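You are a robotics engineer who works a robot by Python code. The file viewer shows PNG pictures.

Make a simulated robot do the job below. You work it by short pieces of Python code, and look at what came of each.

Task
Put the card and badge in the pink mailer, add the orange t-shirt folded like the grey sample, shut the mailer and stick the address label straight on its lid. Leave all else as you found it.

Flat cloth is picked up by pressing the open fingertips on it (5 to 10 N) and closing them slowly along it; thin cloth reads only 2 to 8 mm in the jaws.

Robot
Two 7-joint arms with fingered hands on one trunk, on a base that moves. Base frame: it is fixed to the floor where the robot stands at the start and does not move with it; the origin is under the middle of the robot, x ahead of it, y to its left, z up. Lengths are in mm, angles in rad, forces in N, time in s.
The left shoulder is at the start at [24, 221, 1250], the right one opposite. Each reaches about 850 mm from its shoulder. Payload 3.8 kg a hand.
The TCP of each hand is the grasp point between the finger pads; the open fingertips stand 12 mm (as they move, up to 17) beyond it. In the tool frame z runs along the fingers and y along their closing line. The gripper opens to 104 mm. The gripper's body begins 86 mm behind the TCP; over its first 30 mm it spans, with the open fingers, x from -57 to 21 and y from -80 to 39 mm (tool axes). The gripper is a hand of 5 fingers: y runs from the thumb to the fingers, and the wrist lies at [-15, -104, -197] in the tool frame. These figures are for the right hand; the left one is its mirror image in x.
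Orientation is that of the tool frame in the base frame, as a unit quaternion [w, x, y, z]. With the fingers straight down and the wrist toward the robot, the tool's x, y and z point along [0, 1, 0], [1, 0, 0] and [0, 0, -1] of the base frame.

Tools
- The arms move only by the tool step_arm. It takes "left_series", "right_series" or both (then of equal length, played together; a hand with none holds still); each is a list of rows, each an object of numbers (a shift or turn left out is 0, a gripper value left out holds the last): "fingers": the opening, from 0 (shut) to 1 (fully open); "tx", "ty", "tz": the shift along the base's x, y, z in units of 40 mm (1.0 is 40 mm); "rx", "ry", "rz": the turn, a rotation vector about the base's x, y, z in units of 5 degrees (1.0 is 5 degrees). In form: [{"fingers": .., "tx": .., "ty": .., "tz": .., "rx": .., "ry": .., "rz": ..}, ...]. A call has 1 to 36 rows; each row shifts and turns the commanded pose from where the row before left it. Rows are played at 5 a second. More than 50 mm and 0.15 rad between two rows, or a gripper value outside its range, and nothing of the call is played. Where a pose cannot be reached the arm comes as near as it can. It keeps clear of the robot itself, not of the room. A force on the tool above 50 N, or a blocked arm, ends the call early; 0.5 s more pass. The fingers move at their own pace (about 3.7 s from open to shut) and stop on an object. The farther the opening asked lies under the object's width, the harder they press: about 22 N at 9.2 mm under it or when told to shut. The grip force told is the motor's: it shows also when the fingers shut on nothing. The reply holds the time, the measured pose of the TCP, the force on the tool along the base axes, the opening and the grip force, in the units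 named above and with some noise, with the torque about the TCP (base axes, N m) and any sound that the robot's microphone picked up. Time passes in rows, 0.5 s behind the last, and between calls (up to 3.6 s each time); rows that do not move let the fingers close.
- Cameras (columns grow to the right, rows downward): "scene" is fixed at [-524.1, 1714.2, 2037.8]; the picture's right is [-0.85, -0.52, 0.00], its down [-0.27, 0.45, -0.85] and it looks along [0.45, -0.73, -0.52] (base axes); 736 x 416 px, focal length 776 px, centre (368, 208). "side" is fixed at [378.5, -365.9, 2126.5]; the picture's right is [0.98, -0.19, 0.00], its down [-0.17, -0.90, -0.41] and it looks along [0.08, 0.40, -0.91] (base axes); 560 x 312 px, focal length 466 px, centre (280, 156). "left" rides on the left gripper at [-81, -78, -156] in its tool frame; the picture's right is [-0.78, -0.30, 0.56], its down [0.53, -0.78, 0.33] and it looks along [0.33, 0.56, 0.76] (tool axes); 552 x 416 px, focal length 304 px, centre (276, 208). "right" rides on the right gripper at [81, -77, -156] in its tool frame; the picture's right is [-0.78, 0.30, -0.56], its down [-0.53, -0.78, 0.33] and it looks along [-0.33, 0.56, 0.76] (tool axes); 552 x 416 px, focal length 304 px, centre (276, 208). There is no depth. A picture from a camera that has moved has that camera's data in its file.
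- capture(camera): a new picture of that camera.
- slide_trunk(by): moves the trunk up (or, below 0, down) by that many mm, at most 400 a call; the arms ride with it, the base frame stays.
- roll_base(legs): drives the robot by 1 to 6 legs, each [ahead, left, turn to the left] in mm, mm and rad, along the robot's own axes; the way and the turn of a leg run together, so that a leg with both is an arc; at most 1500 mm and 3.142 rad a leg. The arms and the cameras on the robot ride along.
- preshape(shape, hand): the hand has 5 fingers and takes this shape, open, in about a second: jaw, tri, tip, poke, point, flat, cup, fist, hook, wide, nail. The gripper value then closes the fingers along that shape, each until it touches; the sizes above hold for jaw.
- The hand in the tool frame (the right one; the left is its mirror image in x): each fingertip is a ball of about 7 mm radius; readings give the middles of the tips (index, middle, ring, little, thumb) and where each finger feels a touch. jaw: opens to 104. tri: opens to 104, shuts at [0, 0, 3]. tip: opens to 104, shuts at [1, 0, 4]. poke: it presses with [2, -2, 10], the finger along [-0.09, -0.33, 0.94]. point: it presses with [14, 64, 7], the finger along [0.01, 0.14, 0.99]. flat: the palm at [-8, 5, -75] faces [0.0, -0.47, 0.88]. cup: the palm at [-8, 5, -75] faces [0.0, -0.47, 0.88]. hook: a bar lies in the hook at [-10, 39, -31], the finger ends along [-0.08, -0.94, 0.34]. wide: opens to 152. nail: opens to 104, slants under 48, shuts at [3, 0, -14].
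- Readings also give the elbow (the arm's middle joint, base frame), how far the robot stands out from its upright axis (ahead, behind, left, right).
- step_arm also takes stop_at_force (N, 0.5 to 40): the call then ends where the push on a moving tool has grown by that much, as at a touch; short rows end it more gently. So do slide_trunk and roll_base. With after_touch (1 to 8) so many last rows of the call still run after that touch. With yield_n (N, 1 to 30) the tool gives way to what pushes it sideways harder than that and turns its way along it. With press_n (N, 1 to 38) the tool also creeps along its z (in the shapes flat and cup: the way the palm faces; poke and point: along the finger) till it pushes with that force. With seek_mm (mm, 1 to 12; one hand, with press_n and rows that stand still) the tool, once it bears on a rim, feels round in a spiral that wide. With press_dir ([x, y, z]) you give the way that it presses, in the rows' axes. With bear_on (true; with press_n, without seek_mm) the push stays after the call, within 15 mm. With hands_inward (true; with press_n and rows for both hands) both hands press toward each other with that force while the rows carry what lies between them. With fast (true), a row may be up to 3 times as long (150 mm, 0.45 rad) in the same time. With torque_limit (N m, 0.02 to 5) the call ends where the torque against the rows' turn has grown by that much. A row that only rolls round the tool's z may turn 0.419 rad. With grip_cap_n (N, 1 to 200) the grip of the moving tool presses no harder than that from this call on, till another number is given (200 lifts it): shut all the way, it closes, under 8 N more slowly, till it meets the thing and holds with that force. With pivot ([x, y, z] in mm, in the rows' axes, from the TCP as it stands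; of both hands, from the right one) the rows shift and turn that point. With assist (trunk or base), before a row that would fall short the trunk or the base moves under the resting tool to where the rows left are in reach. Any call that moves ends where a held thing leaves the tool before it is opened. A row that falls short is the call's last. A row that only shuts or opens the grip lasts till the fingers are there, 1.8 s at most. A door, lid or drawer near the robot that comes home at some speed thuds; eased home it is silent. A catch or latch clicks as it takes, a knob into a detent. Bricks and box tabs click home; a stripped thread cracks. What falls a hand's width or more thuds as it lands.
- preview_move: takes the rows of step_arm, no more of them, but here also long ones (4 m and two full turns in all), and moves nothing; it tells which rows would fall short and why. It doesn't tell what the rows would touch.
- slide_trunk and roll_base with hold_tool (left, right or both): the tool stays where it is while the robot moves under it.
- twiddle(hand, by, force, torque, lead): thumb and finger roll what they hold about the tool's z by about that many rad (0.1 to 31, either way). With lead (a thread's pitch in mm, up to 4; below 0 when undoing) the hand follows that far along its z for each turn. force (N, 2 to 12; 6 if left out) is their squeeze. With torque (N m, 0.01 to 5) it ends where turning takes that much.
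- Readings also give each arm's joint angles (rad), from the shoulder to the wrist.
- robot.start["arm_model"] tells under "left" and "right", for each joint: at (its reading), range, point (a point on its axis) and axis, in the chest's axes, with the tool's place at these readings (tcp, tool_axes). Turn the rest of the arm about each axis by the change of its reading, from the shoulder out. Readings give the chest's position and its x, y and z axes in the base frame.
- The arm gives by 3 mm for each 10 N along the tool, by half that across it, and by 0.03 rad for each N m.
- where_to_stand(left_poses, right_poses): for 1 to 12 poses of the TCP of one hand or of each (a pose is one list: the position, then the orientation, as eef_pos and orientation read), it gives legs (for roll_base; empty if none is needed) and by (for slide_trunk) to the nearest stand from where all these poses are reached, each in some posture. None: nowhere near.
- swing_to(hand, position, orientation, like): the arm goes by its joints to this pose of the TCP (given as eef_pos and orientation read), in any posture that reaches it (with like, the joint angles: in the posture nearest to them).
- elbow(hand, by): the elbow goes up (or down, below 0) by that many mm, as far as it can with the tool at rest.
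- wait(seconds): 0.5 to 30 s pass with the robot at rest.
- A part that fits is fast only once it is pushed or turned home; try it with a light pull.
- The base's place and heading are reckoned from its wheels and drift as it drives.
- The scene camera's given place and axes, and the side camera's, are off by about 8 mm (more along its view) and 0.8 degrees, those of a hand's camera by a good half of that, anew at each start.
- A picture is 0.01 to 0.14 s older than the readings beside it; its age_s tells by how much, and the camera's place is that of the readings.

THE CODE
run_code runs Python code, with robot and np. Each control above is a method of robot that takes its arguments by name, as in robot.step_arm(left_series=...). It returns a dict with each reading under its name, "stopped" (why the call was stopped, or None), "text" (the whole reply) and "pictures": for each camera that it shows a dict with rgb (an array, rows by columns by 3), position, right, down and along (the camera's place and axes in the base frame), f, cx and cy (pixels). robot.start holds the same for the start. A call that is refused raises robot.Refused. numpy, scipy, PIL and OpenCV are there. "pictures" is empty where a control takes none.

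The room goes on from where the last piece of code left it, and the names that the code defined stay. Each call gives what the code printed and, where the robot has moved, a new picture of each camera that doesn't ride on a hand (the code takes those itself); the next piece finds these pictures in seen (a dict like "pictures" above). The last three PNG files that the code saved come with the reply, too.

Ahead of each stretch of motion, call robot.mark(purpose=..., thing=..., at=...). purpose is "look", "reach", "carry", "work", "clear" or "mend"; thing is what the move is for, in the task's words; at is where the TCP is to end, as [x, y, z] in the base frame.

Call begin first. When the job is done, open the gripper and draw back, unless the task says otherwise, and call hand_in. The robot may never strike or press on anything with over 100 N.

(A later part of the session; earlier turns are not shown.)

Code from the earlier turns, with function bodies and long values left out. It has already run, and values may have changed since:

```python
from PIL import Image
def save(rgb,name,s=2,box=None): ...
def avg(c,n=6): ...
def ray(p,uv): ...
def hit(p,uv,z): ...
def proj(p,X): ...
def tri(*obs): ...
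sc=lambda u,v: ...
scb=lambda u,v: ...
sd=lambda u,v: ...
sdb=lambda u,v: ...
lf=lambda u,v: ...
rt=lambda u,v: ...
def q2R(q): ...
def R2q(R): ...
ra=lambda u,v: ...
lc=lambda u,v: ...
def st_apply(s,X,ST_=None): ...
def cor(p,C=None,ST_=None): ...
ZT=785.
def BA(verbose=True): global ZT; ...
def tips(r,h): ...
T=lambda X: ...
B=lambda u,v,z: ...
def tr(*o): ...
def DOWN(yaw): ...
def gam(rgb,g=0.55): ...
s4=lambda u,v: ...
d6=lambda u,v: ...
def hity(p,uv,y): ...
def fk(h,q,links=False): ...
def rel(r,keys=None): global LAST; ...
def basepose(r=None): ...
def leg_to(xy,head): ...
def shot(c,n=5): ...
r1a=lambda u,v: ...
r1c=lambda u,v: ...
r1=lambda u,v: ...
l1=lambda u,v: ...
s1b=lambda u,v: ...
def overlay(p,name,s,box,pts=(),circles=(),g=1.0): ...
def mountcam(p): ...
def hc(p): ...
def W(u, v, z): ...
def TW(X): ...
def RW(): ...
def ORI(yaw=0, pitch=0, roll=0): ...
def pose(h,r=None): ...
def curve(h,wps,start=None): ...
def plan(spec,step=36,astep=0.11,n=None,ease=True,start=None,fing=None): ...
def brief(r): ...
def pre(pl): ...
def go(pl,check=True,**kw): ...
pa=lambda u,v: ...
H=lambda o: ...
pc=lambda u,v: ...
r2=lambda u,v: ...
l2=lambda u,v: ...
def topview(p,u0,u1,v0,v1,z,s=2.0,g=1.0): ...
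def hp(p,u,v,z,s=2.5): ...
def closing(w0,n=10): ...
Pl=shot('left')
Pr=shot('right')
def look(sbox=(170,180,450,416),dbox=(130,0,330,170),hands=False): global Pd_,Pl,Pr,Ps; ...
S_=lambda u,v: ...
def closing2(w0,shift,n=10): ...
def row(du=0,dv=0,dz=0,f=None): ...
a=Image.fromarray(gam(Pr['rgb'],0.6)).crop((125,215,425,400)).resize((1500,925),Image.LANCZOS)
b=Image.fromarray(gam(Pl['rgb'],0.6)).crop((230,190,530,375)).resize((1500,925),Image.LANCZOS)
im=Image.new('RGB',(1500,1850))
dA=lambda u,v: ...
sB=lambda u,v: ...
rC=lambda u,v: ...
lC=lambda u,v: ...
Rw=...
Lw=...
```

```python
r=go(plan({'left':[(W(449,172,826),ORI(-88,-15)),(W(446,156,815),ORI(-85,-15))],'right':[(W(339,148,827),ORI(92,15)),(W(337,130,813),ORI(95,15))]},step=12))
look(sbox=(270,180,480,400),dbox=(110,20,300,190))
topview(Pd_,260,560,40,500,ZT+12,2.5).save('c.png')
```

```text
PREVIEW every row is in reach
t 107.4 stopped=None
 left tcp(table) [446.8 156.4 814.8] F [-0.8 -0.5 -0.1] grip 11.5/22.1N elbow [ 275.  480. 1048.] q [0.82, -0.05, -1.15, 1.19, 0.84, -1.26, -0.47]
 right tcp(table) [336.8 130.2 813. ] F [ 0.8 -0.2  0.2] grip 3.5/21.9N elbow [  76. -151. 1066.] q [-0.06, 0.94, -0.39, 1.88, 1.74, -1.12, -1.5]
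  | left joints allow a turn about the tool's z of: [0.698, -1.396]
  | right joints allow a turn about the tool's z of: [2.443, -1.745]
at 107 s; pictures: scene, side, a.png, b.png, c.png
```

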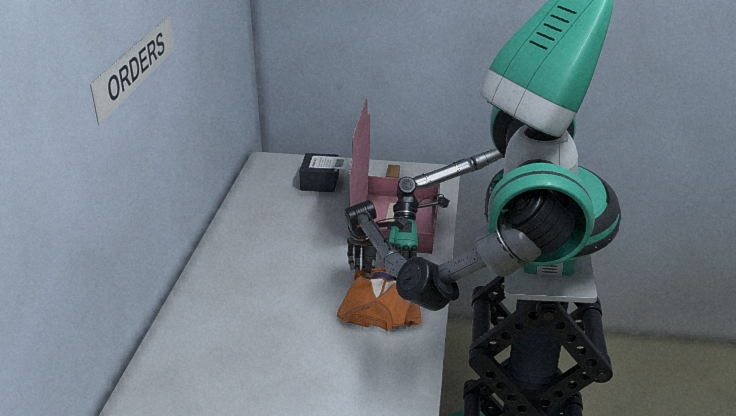

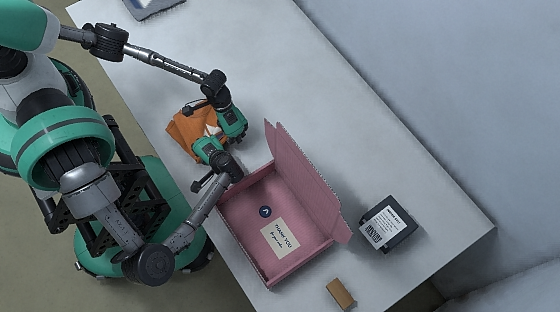

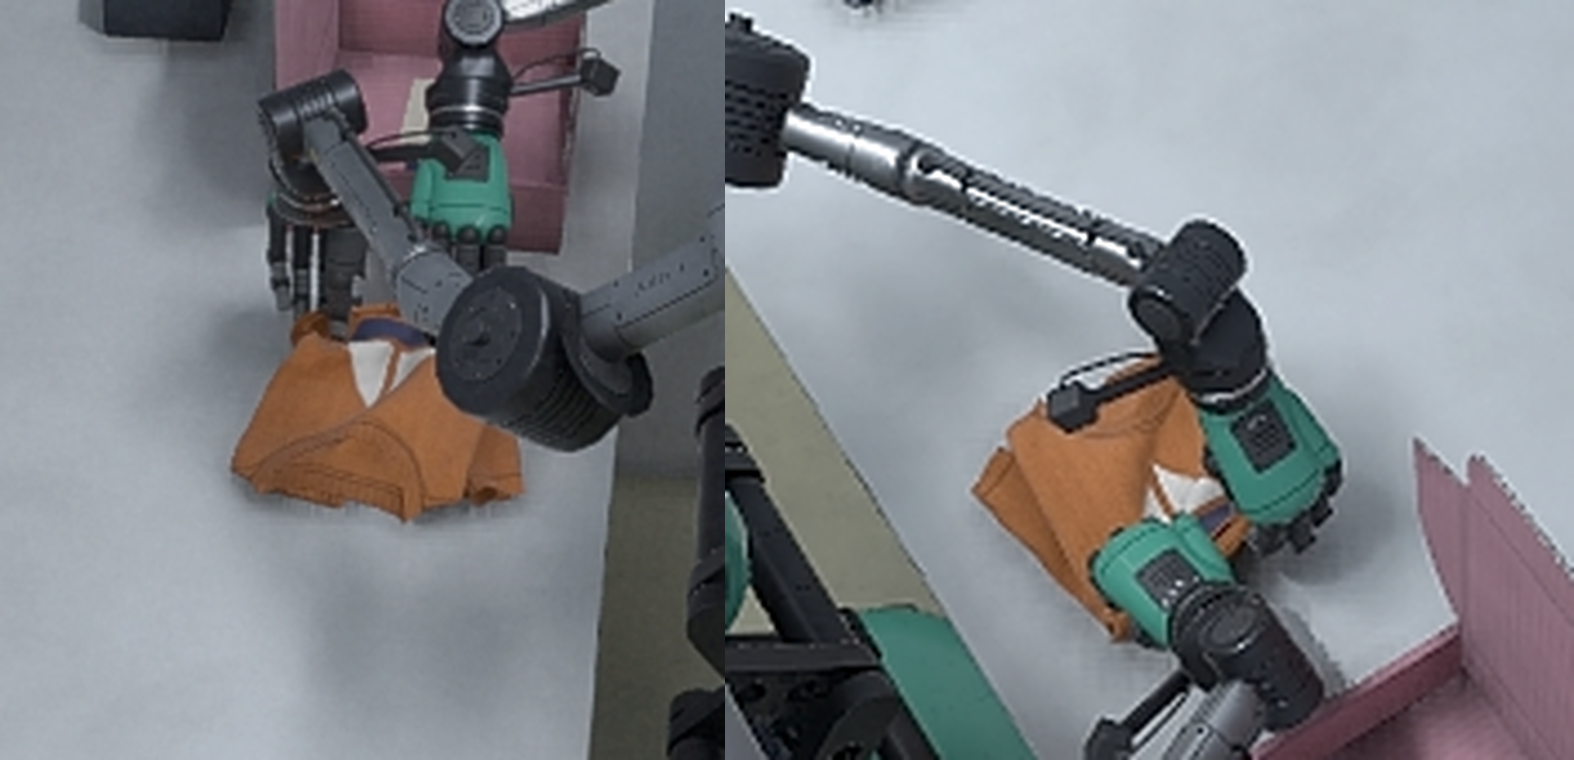

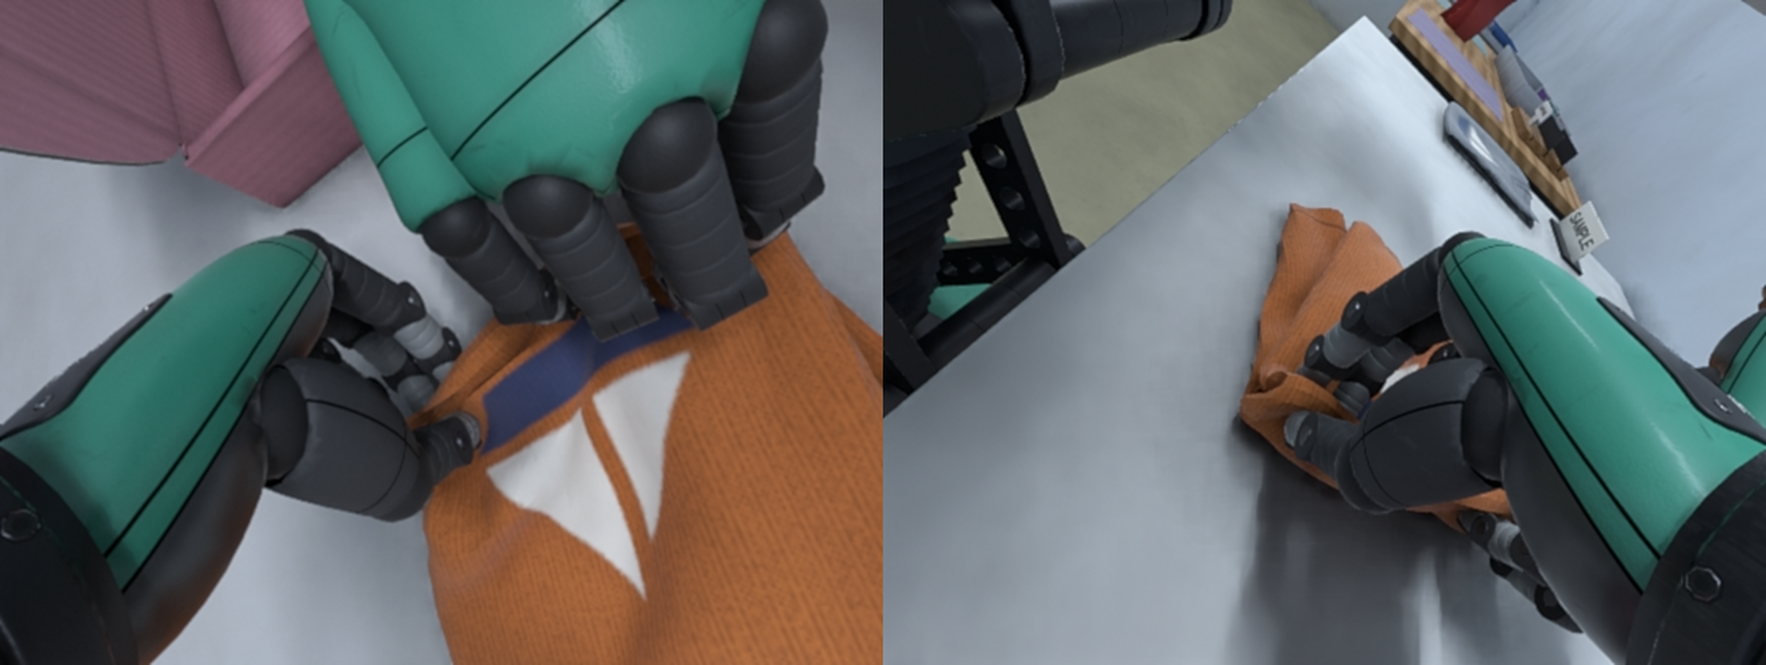

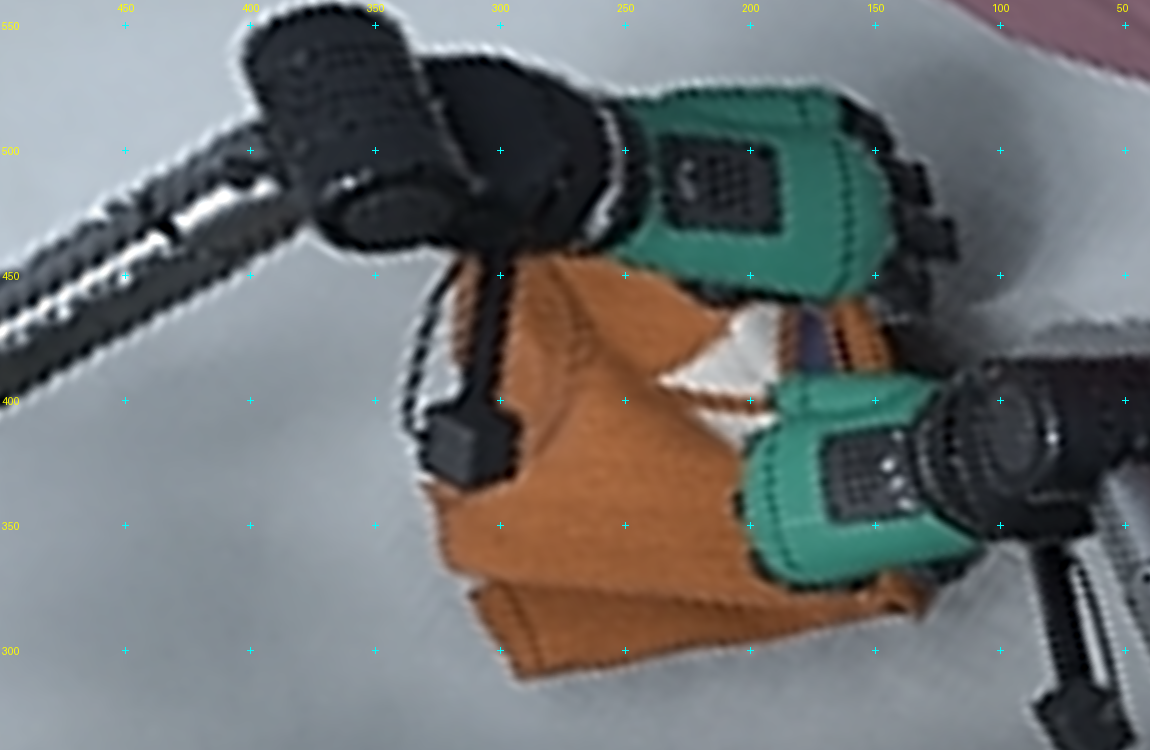

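```python
robot.mark(purpose='mend',thing='orange t-shirt',at=W(480,300,875).tolist())
op=[row(0,0,3,42),row(0,0,3),row(0,0,3),row(0,0,3)]
pl=plan({'left':[(W(449,160,862),ORI(-85,-12)),(W(480,300,880),ORI(-85,0))]},step=26,start={'left':(pose('left')[0]+[0,0,12],pose('left')[1])})
pl['left_series']=op+pl['left_series']
r=go(pl)
look(sbox=(290,220,470,370),dbox=(140,70,280,190),hands=True)
topview(Pd_,260,560,40,420,ZT+15,3).save('c.png')
```

```text
PREVIEW every row is in reach
t 110.3 stopped=None
 left tcp(table) [479.5 300.6 879.6] F [-0.3 -0.3 -0.2] grip 41.6/0.0N elbow [ 247.  631. 1046.] q [0.71, 0.46, -0.89, 1.63, 1.2, -1.22, -0.71]
 right tcp(table) [336.8 130.2 813.2] F [ 0.4 -0.2  0.1] grip 3.5/21.5N elbow [  76. -151. 1066.] q [-0.06, 0.94, -0.39, 1.88, 1.74, -1.12, -1.5]
  | left joints allow a turn about the tool's z of: [2.443, -2.443]
at 110 s; pictures: scene, side, a.png, b.png, c.png
```

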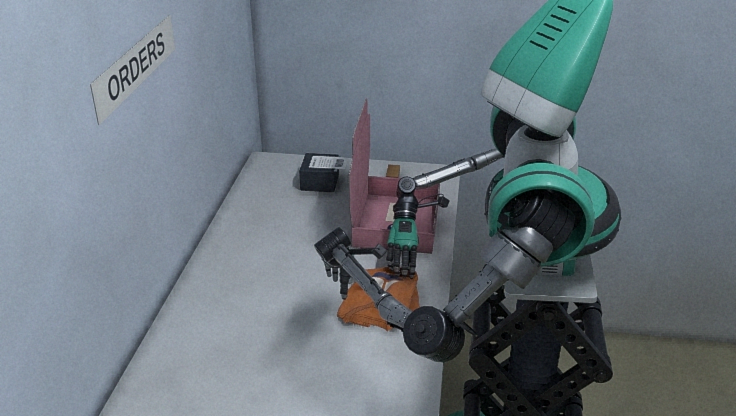

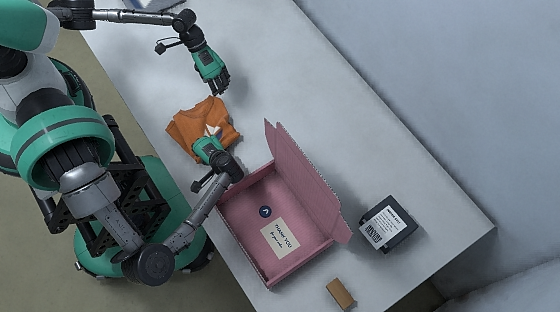

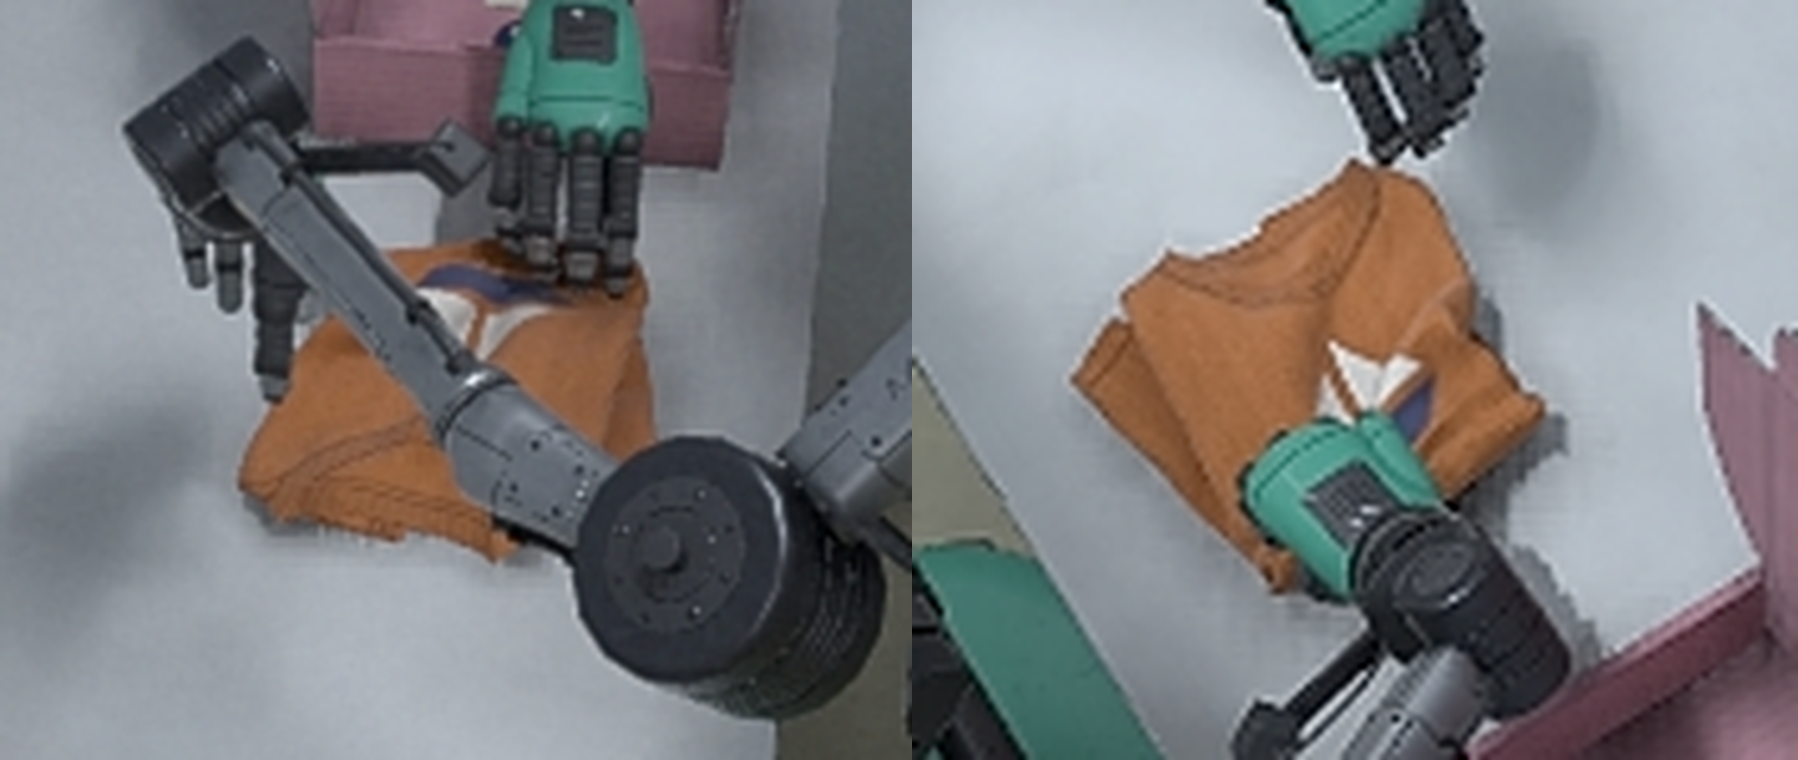

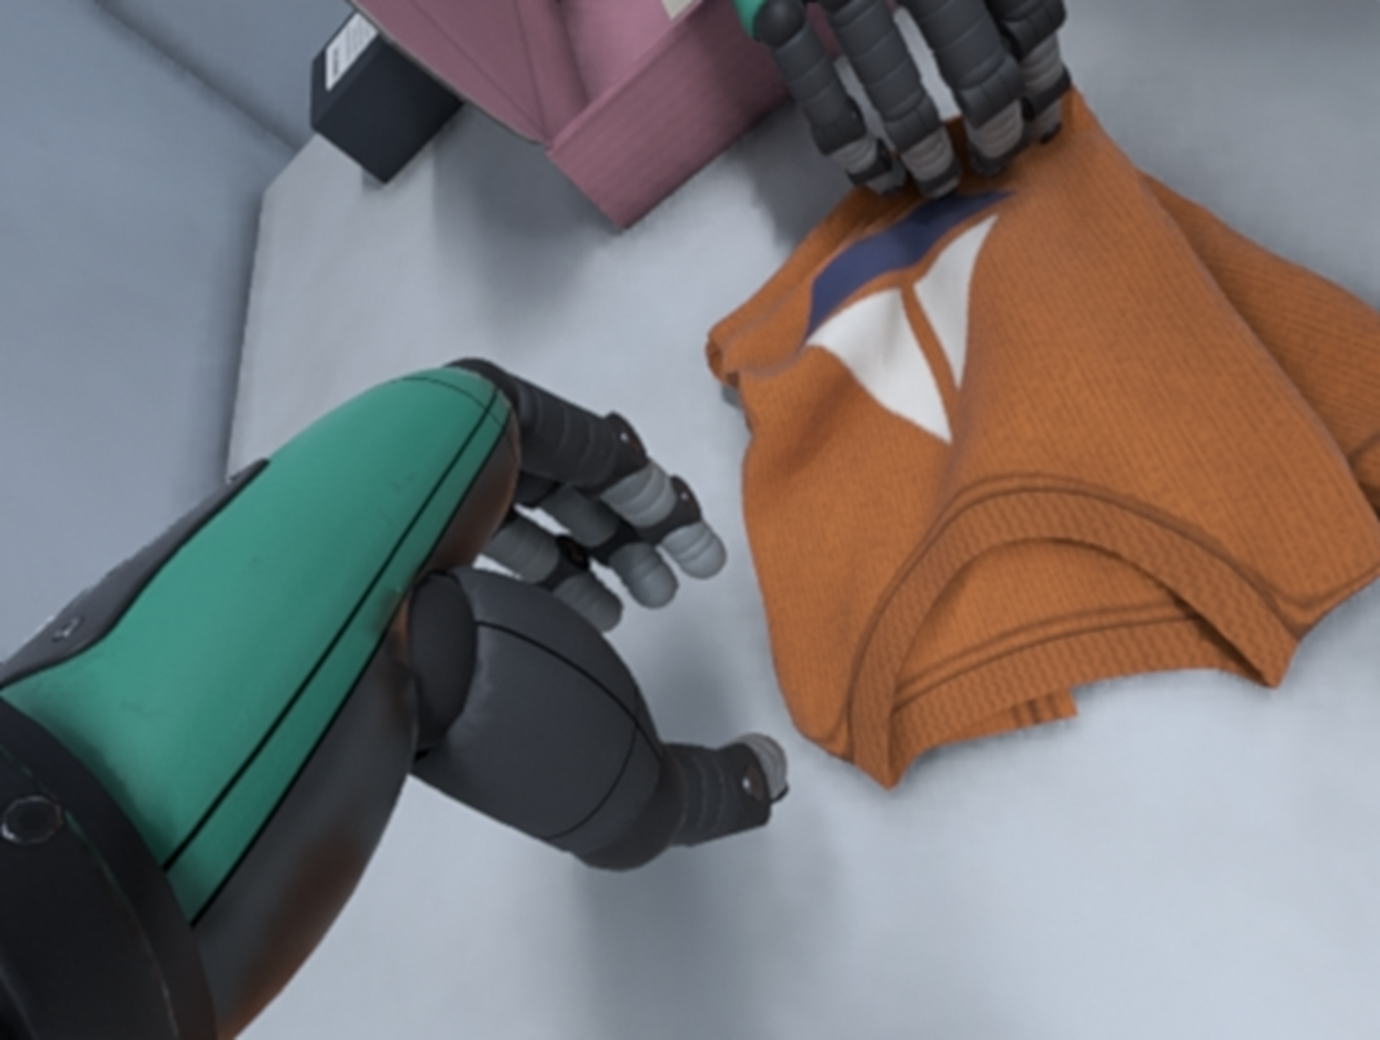

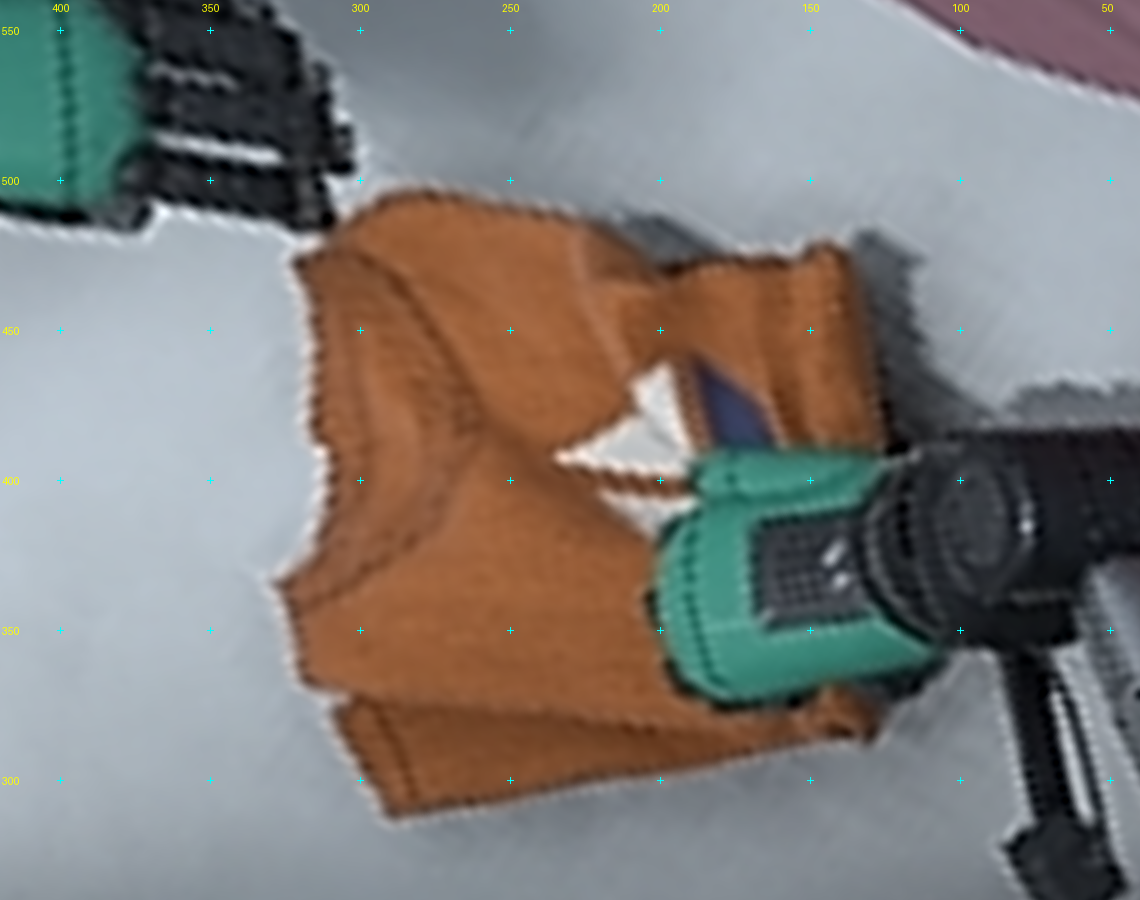

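```python
for z in(786,794):
    print(z,[hp(Pl,u,v,z).round().tolist() for u,v in((745,480),(765,620),(795,725),(845,757),(890,790),(1075,715),(1275,687),(708,340))])
print(T(tri((cor(Pl),(890/2.5,790/2.5)),(cor(Pd_),(140+(1352-912)/(760/120),70+158/(760/120))))[0]),T(tri((cor(Pl),(1275/2.5,687/2.5)),(cor(Pd_),(140+(1168-912)/(760/120),70+250/(760/120))))[0]),T(tri((cor(Pl),(950/2.5,445/2.5)),(cor(Pd_),(140+(1330-912)/(760/120),70+340/(760/120))))[0]))
```

```text
786 [[490.0, 193.0, 786.0], [501.0, 255.0, 786.0], [502.0, 297.0, 786.0], [488.0, 313.0, 786.0], [477.0, 328.0, 786.0], [416.0, 326.0, 786.0], [368.0, 337.0, 786.0], [485.0, 111.0, 786.0]]
794 [[487.0, 199.0, 794.0], [497.0, 259.0, 794.0], [498.0, 299.0, 794.0], [485.0, 315.0, 794.0], [474.0, 330.0, 794.0], [415.0, 328.0, 794.0], [369.0, 338.0, 794.0], [482.0, 120.0, 794.0]]
[475.2 329.6 783.7] [367.4 337.8 780. ] [408.7 235.4 795.6]
at 110 s; pictures: none, as the robot has not moved
```

```python
go(plan({'left':[(W(484,283,830),ORI(-85)),(W(484,281,799),ORI(-85))]},step=22))
r=go({'left_series':[{}]*5},check=False,press_n=7)
if r['left_wrist_force'][2]>4.5:
    r=go({'left_series':closing(41,8)},check=False,press_n=7); print(r['left_fingertips'])
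look(sbox=(290,220,470,370),dbox=(140,70,280,190),hands=True)
topview(Pd_,260,560,40,420,ZT+10,3).save('c.png')
```

```text
PREVIEW every row is in reach
t 111.9 stopped=None
 left tcp(table) [483.6 280.1 798.8] F [-0.1 -0.4  0.7] grip 41.6/0.1N elbow [ 241.  599. 1028.] q [0.66, 0.35, -0.95, 1.4, 1.15, -1.08, -0.85]
 right tcp(table) [336.9 130.  813.2] F [0.  0.1 0.3] grip 3.5/22.6N elbow [  76. -151. 1066.] q [-0.06, 0.94, -0.39, 1.88, 1.74, -1.12, -1.5]
  | left joints allow a turn about the tool's z of: [1.396, -2.269]
t 113.2 stopped=None
 left tcp(table) [484.  279.2 795.5] F [-0.7 -0.   7.3] grip 41.6/0.2N elbow [ 240.  597. 1027.] q [0.65, 0.35, -0.95, 1.39, 1.16, -1.07, -0.86]
 right tcp(table) [336.4 130.1 813.3] F [ 0.3 -0.   0.2] grip 3.5/21.2N elbow [  76. -151. 1066.] q [-0.06, 0.94, -0.39, 1.88, 1.74, -1.12, -1.5]
  | left_mean force: [-0.34, -0.44, 4.13]
  | right_mean force: [0.1, 0.04, 0.12]
  | left joints allow a turn about the tool's z of: [1.222, -2.094]
t 116.1 stopped=None
 left tcp(table) [484.7 278.7 795.2] F [-0.8 -1.3  8.7] grip 8.0/22.3N elbow [ 241.  597. 1027.] q [0.66, 0.35, -0.95, 1.39, 1.16, -1.07, -0.86]
 right tcp(table) [336.8 130.1 813.2] F [0.3 0.3 0. ] grip 3.5/21.9N elbow [  76. -151. 1066.] q [-0.06, 0.94, -0.39, 1.88, 1.74, -1.12, -1.5]
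  | left_mean force: [0.55, -1.72, 6.99]
  | right_mean force: [0.32, 0.5, 0.08]
  | left joints allow a turn about the tool's z of: [1.222, -2.094]
[[-7.3, 12.2, 3.7], [10.8, 10.4, 2.5], [27.5, 7.2, 0.8], [43.4, 9.4, -12.3], [-2.0, -2.2, -0.4]]
at 116 s; pictures: scene, side, a.png, b.png, c.png
```

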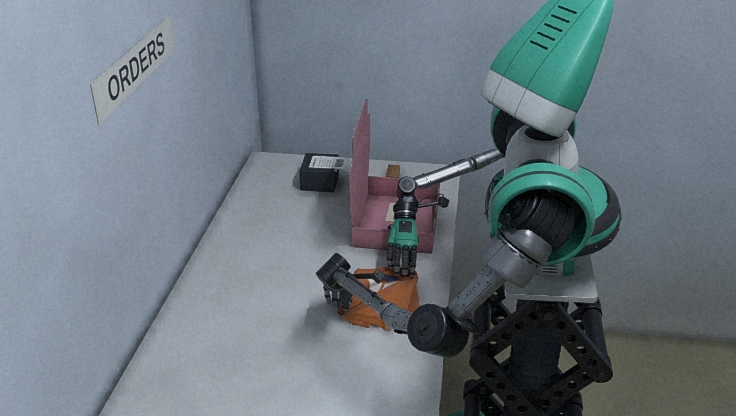

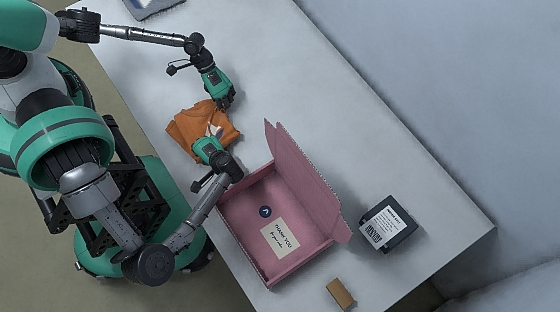

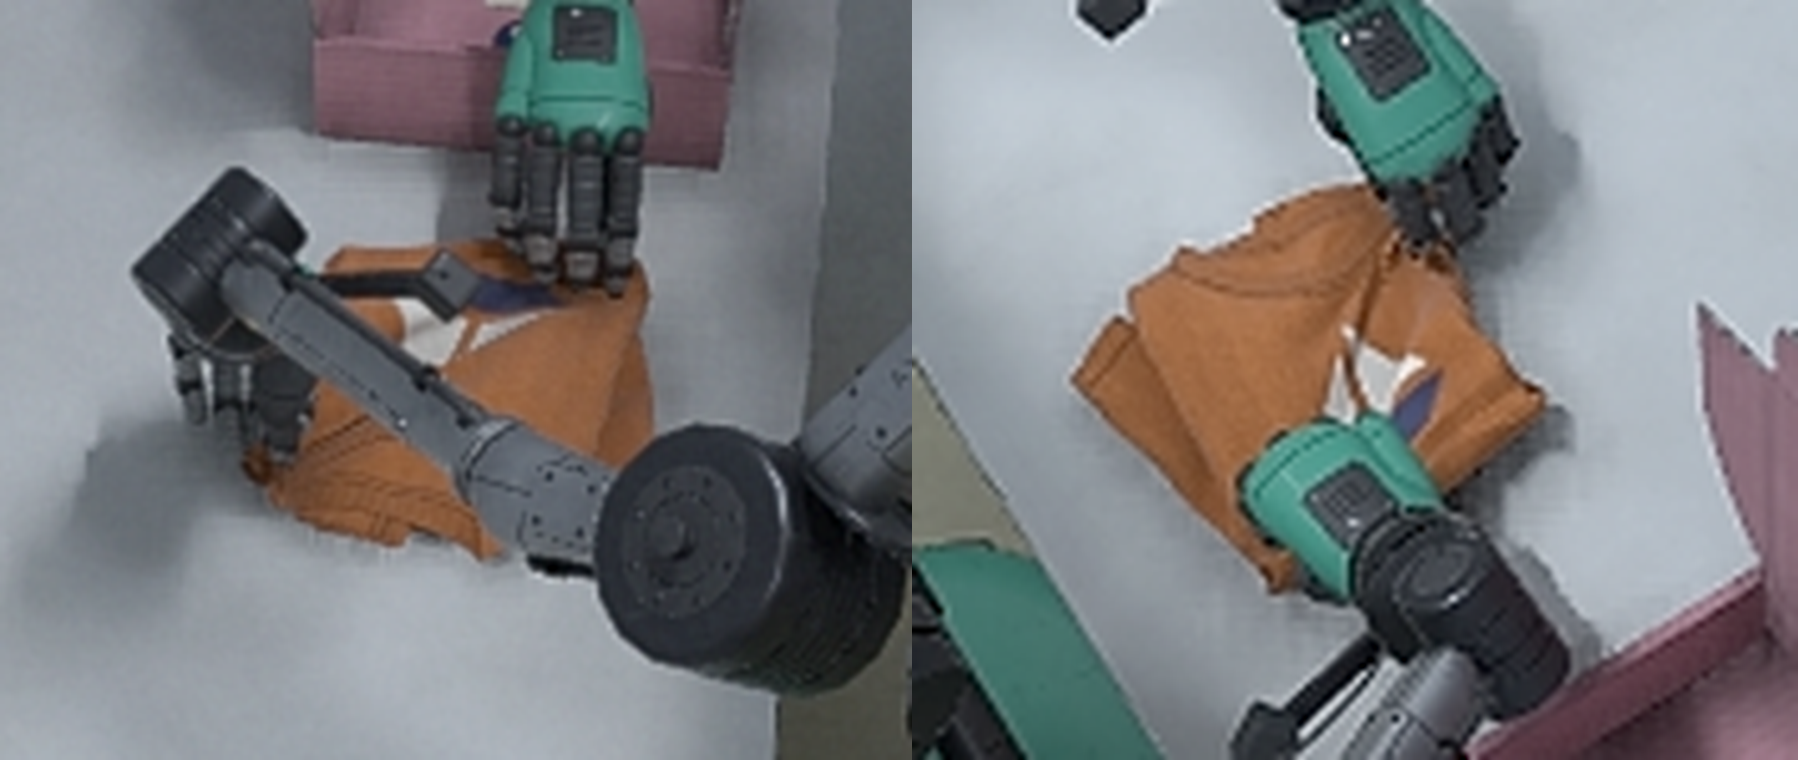

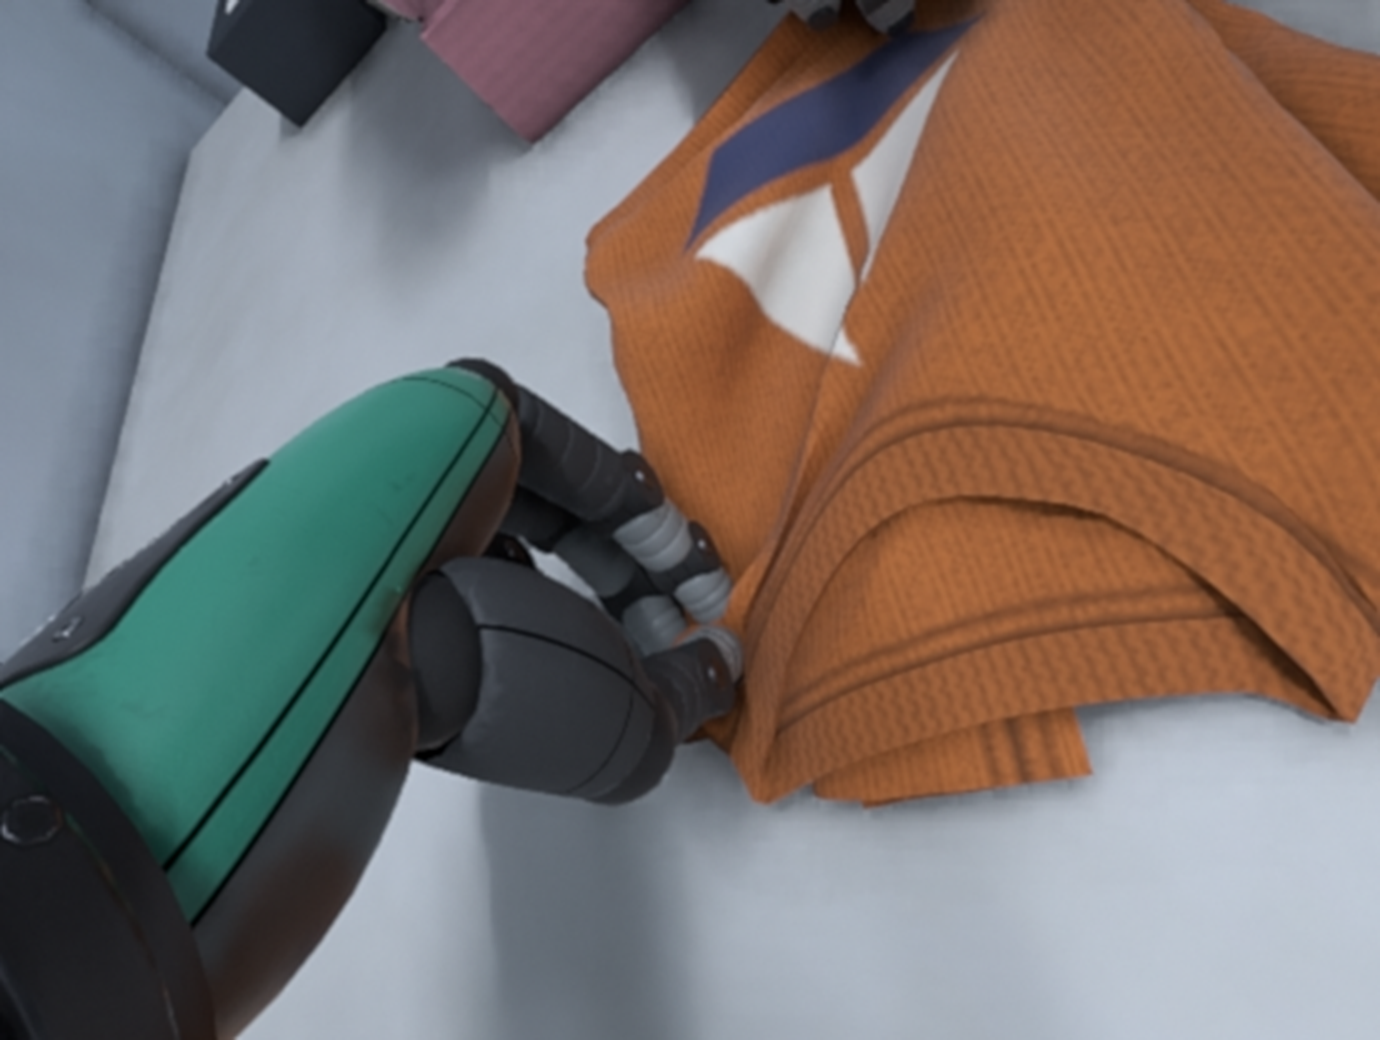

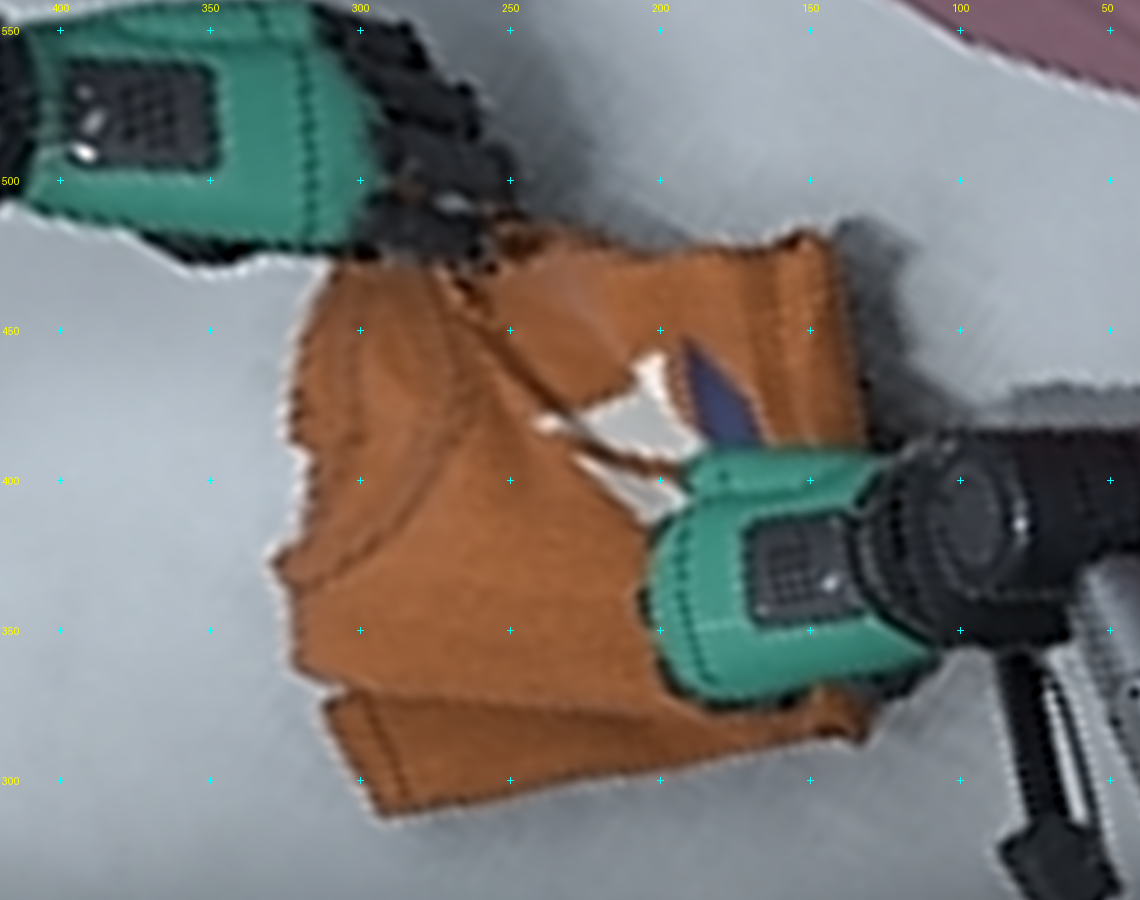

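```python
robot.mark(purpose='mend',thing='orange t-shirt',at=W(441,310,810).tolist())
r=go(plan({'left':[(W(480,281,822),ORI(-84)),(W(458,299,828),ORI(-76)),(W(441,310,814),ORI(-70))]},step=9))
look(sbox=(290,220,470,370),dbox=(140,70,280,190),hands=True)
topview(Pd_,260,560,40,420,ZT+10,3).save('c.png')
```

```text
PREVIEW every row is in reach
t 118.9 stopped=None
 left tcp(table) [441.3 311.7 810.5] F [ 0.  -0.9 -0.1] grip 3.5/21.9N elbow [ 191.  651. 1019.] q [0.48, 0.54, -0.91, 1.76, 0.92, -1.02, -0.43]
 right tcp(table) [337.  130.1 813.2] F [ 0.2  0.4 -0.1] grip 3.5/22.1N elbow [  76. -151. 1066.] q [-0.06, 0.94, -0.39, 1.88, 1.74, -1.12, -1.5]
  | left joints allow a turn about the tool's z of: [2.793, -2.094]
at 120 s; pictures: scene, side, a.png, b.png, c.png
```

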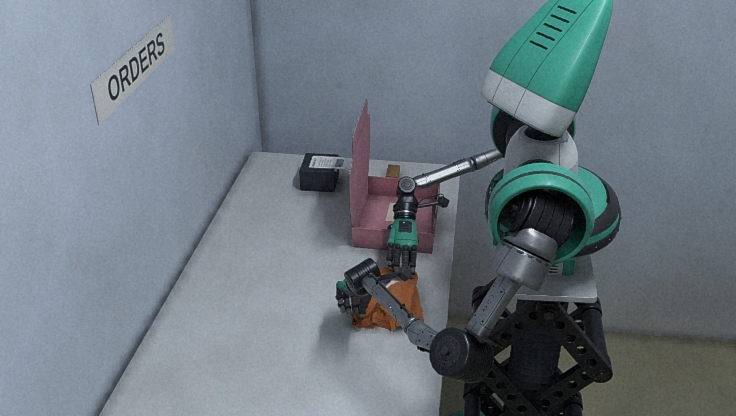

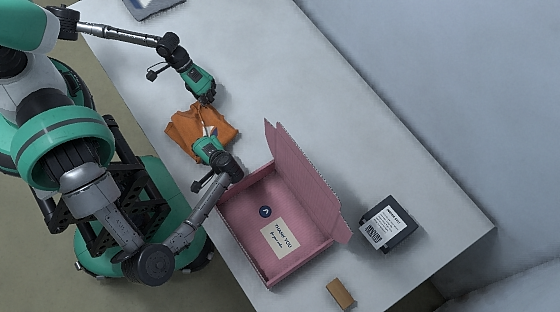

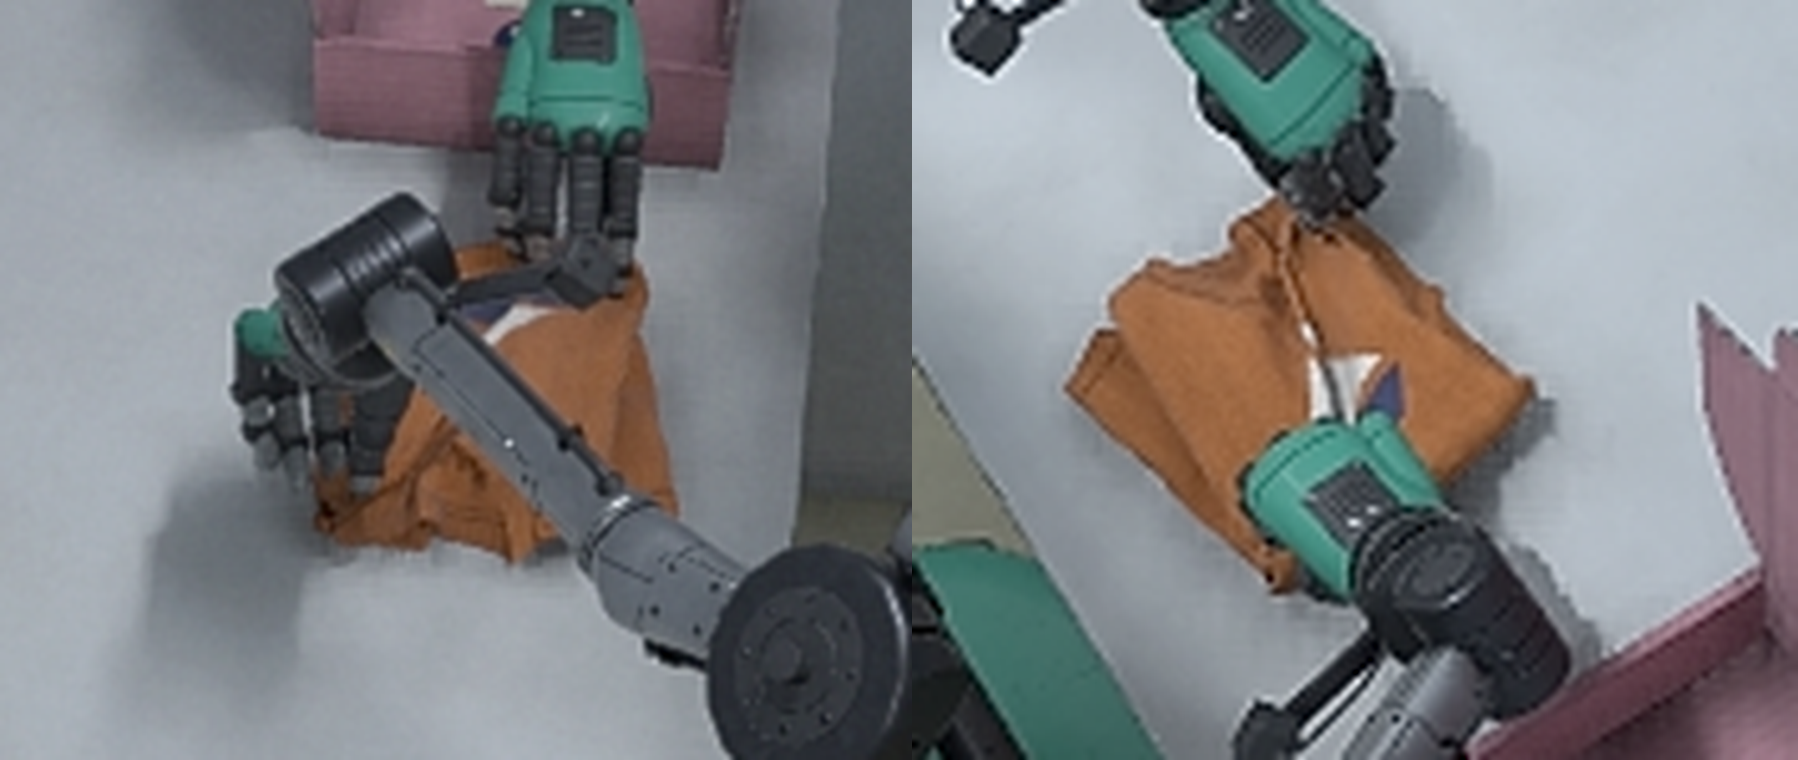

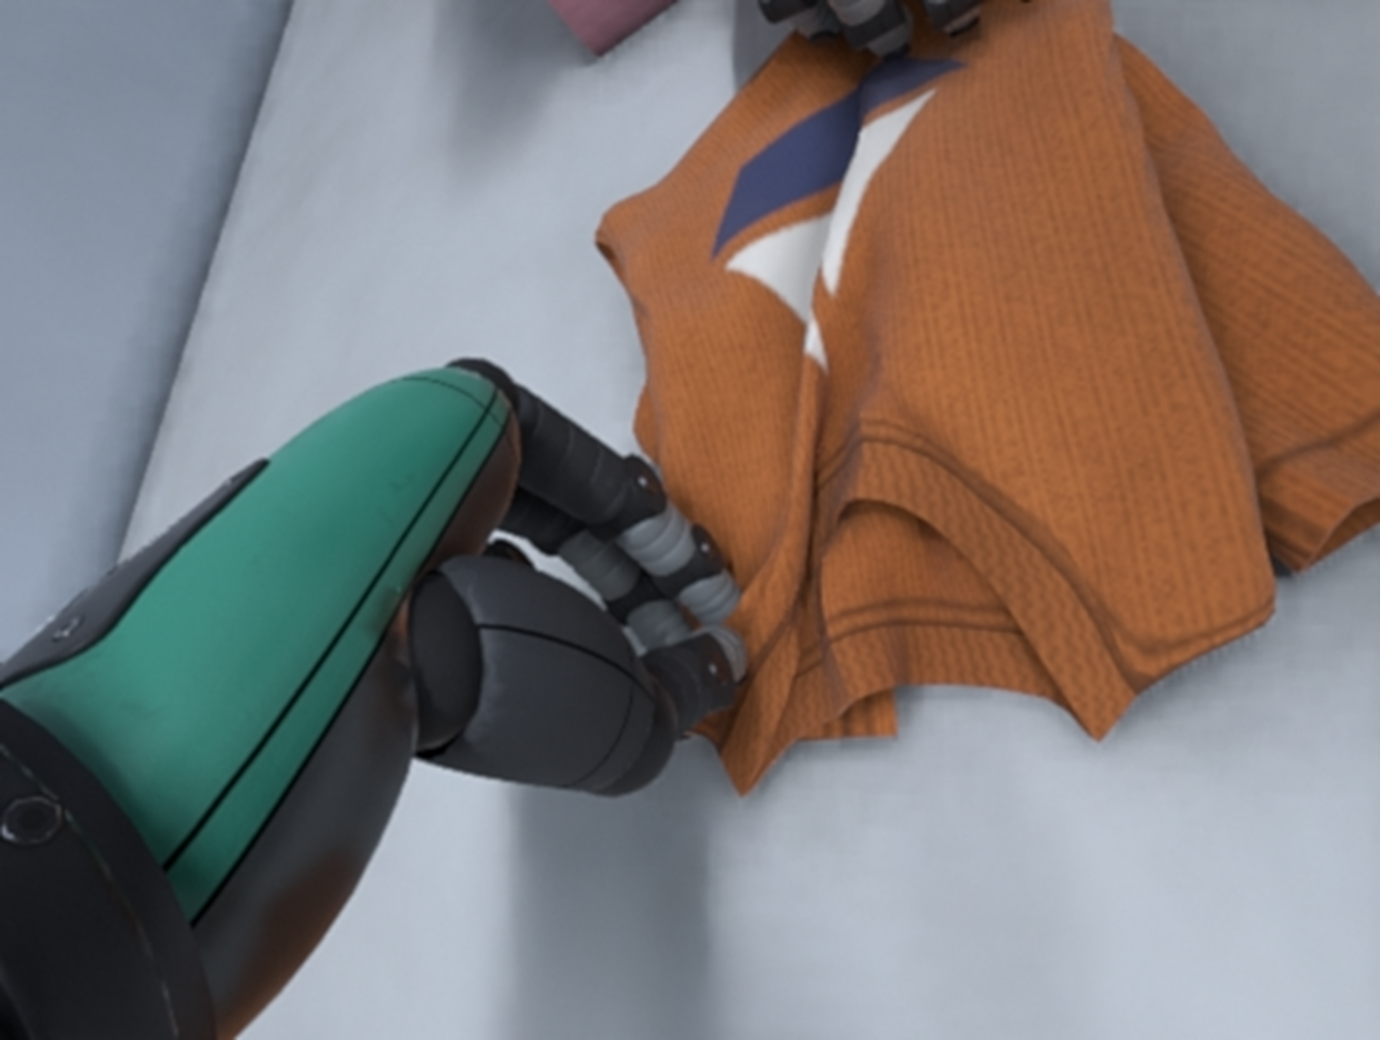

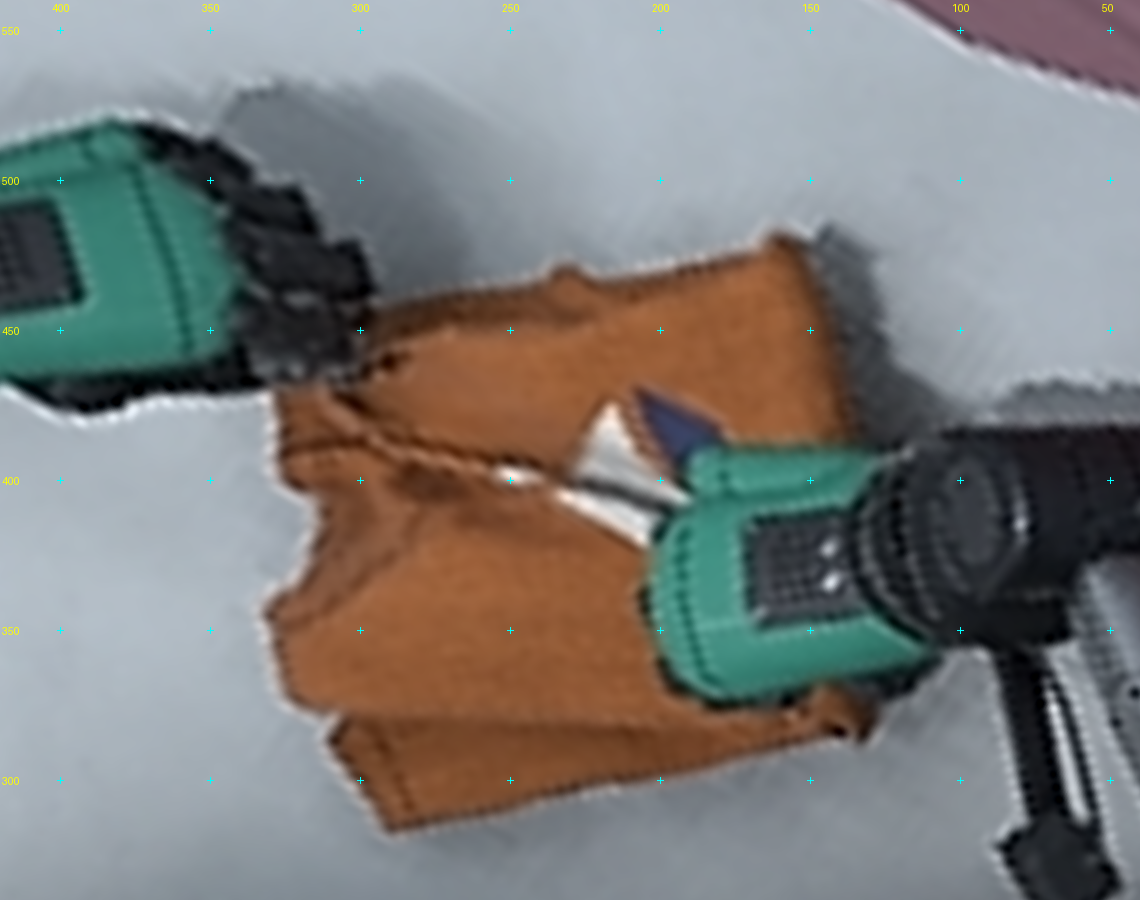

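```python
for z in(782,788):
    print(z,[hp(Pl,u,v,z).round().tolist() for u,v in((1100,742),(1140,690),(1275,610),(1288,575),(1312,572),(1379,527),(895,738),(900,687),(745,797))])
a=topview(Pl,270,500,200,380,ZT+4,4); b=topview(Pd_,270,500,200,380,ZT+4,4)
im=Image.new('RGB',(a.width*2,a.height)); im.paste(a,(0,0)); im.paste(b,(a.width,0)); im.save('a.png')
save(gam(Pr['rgb'],0.8),'b.png',5,box=(180,80,400,320))
```

```text
782 [[360.0, 336.0, 782.0], [350.0, 326.0, 782.0], [324.0, 314.0, 782.0], [320.0, 307.0, 782.0], [316.0, 307.0, 782.0], [304.0, 300.0, 782.0], [404.0, 332.0, 782.0], [402.0, 319.0, 782.0], [447.0, 343.0, 782.0]]
788 [[359.0, 337.0, 788.0], [350.0, 327.0, 788.0], [324.0, 315.0, 788.0], [321.0, 308.0, 788.0], [317.0, 309.0, 788.0], [305.0, 302.0, 788.0], [402.0, 332.0, 788.0], [400.0, 321.0, 788.0], [444.0, 344.0, 788.0]]
at 120 s; pictures: a.png, b.png
```

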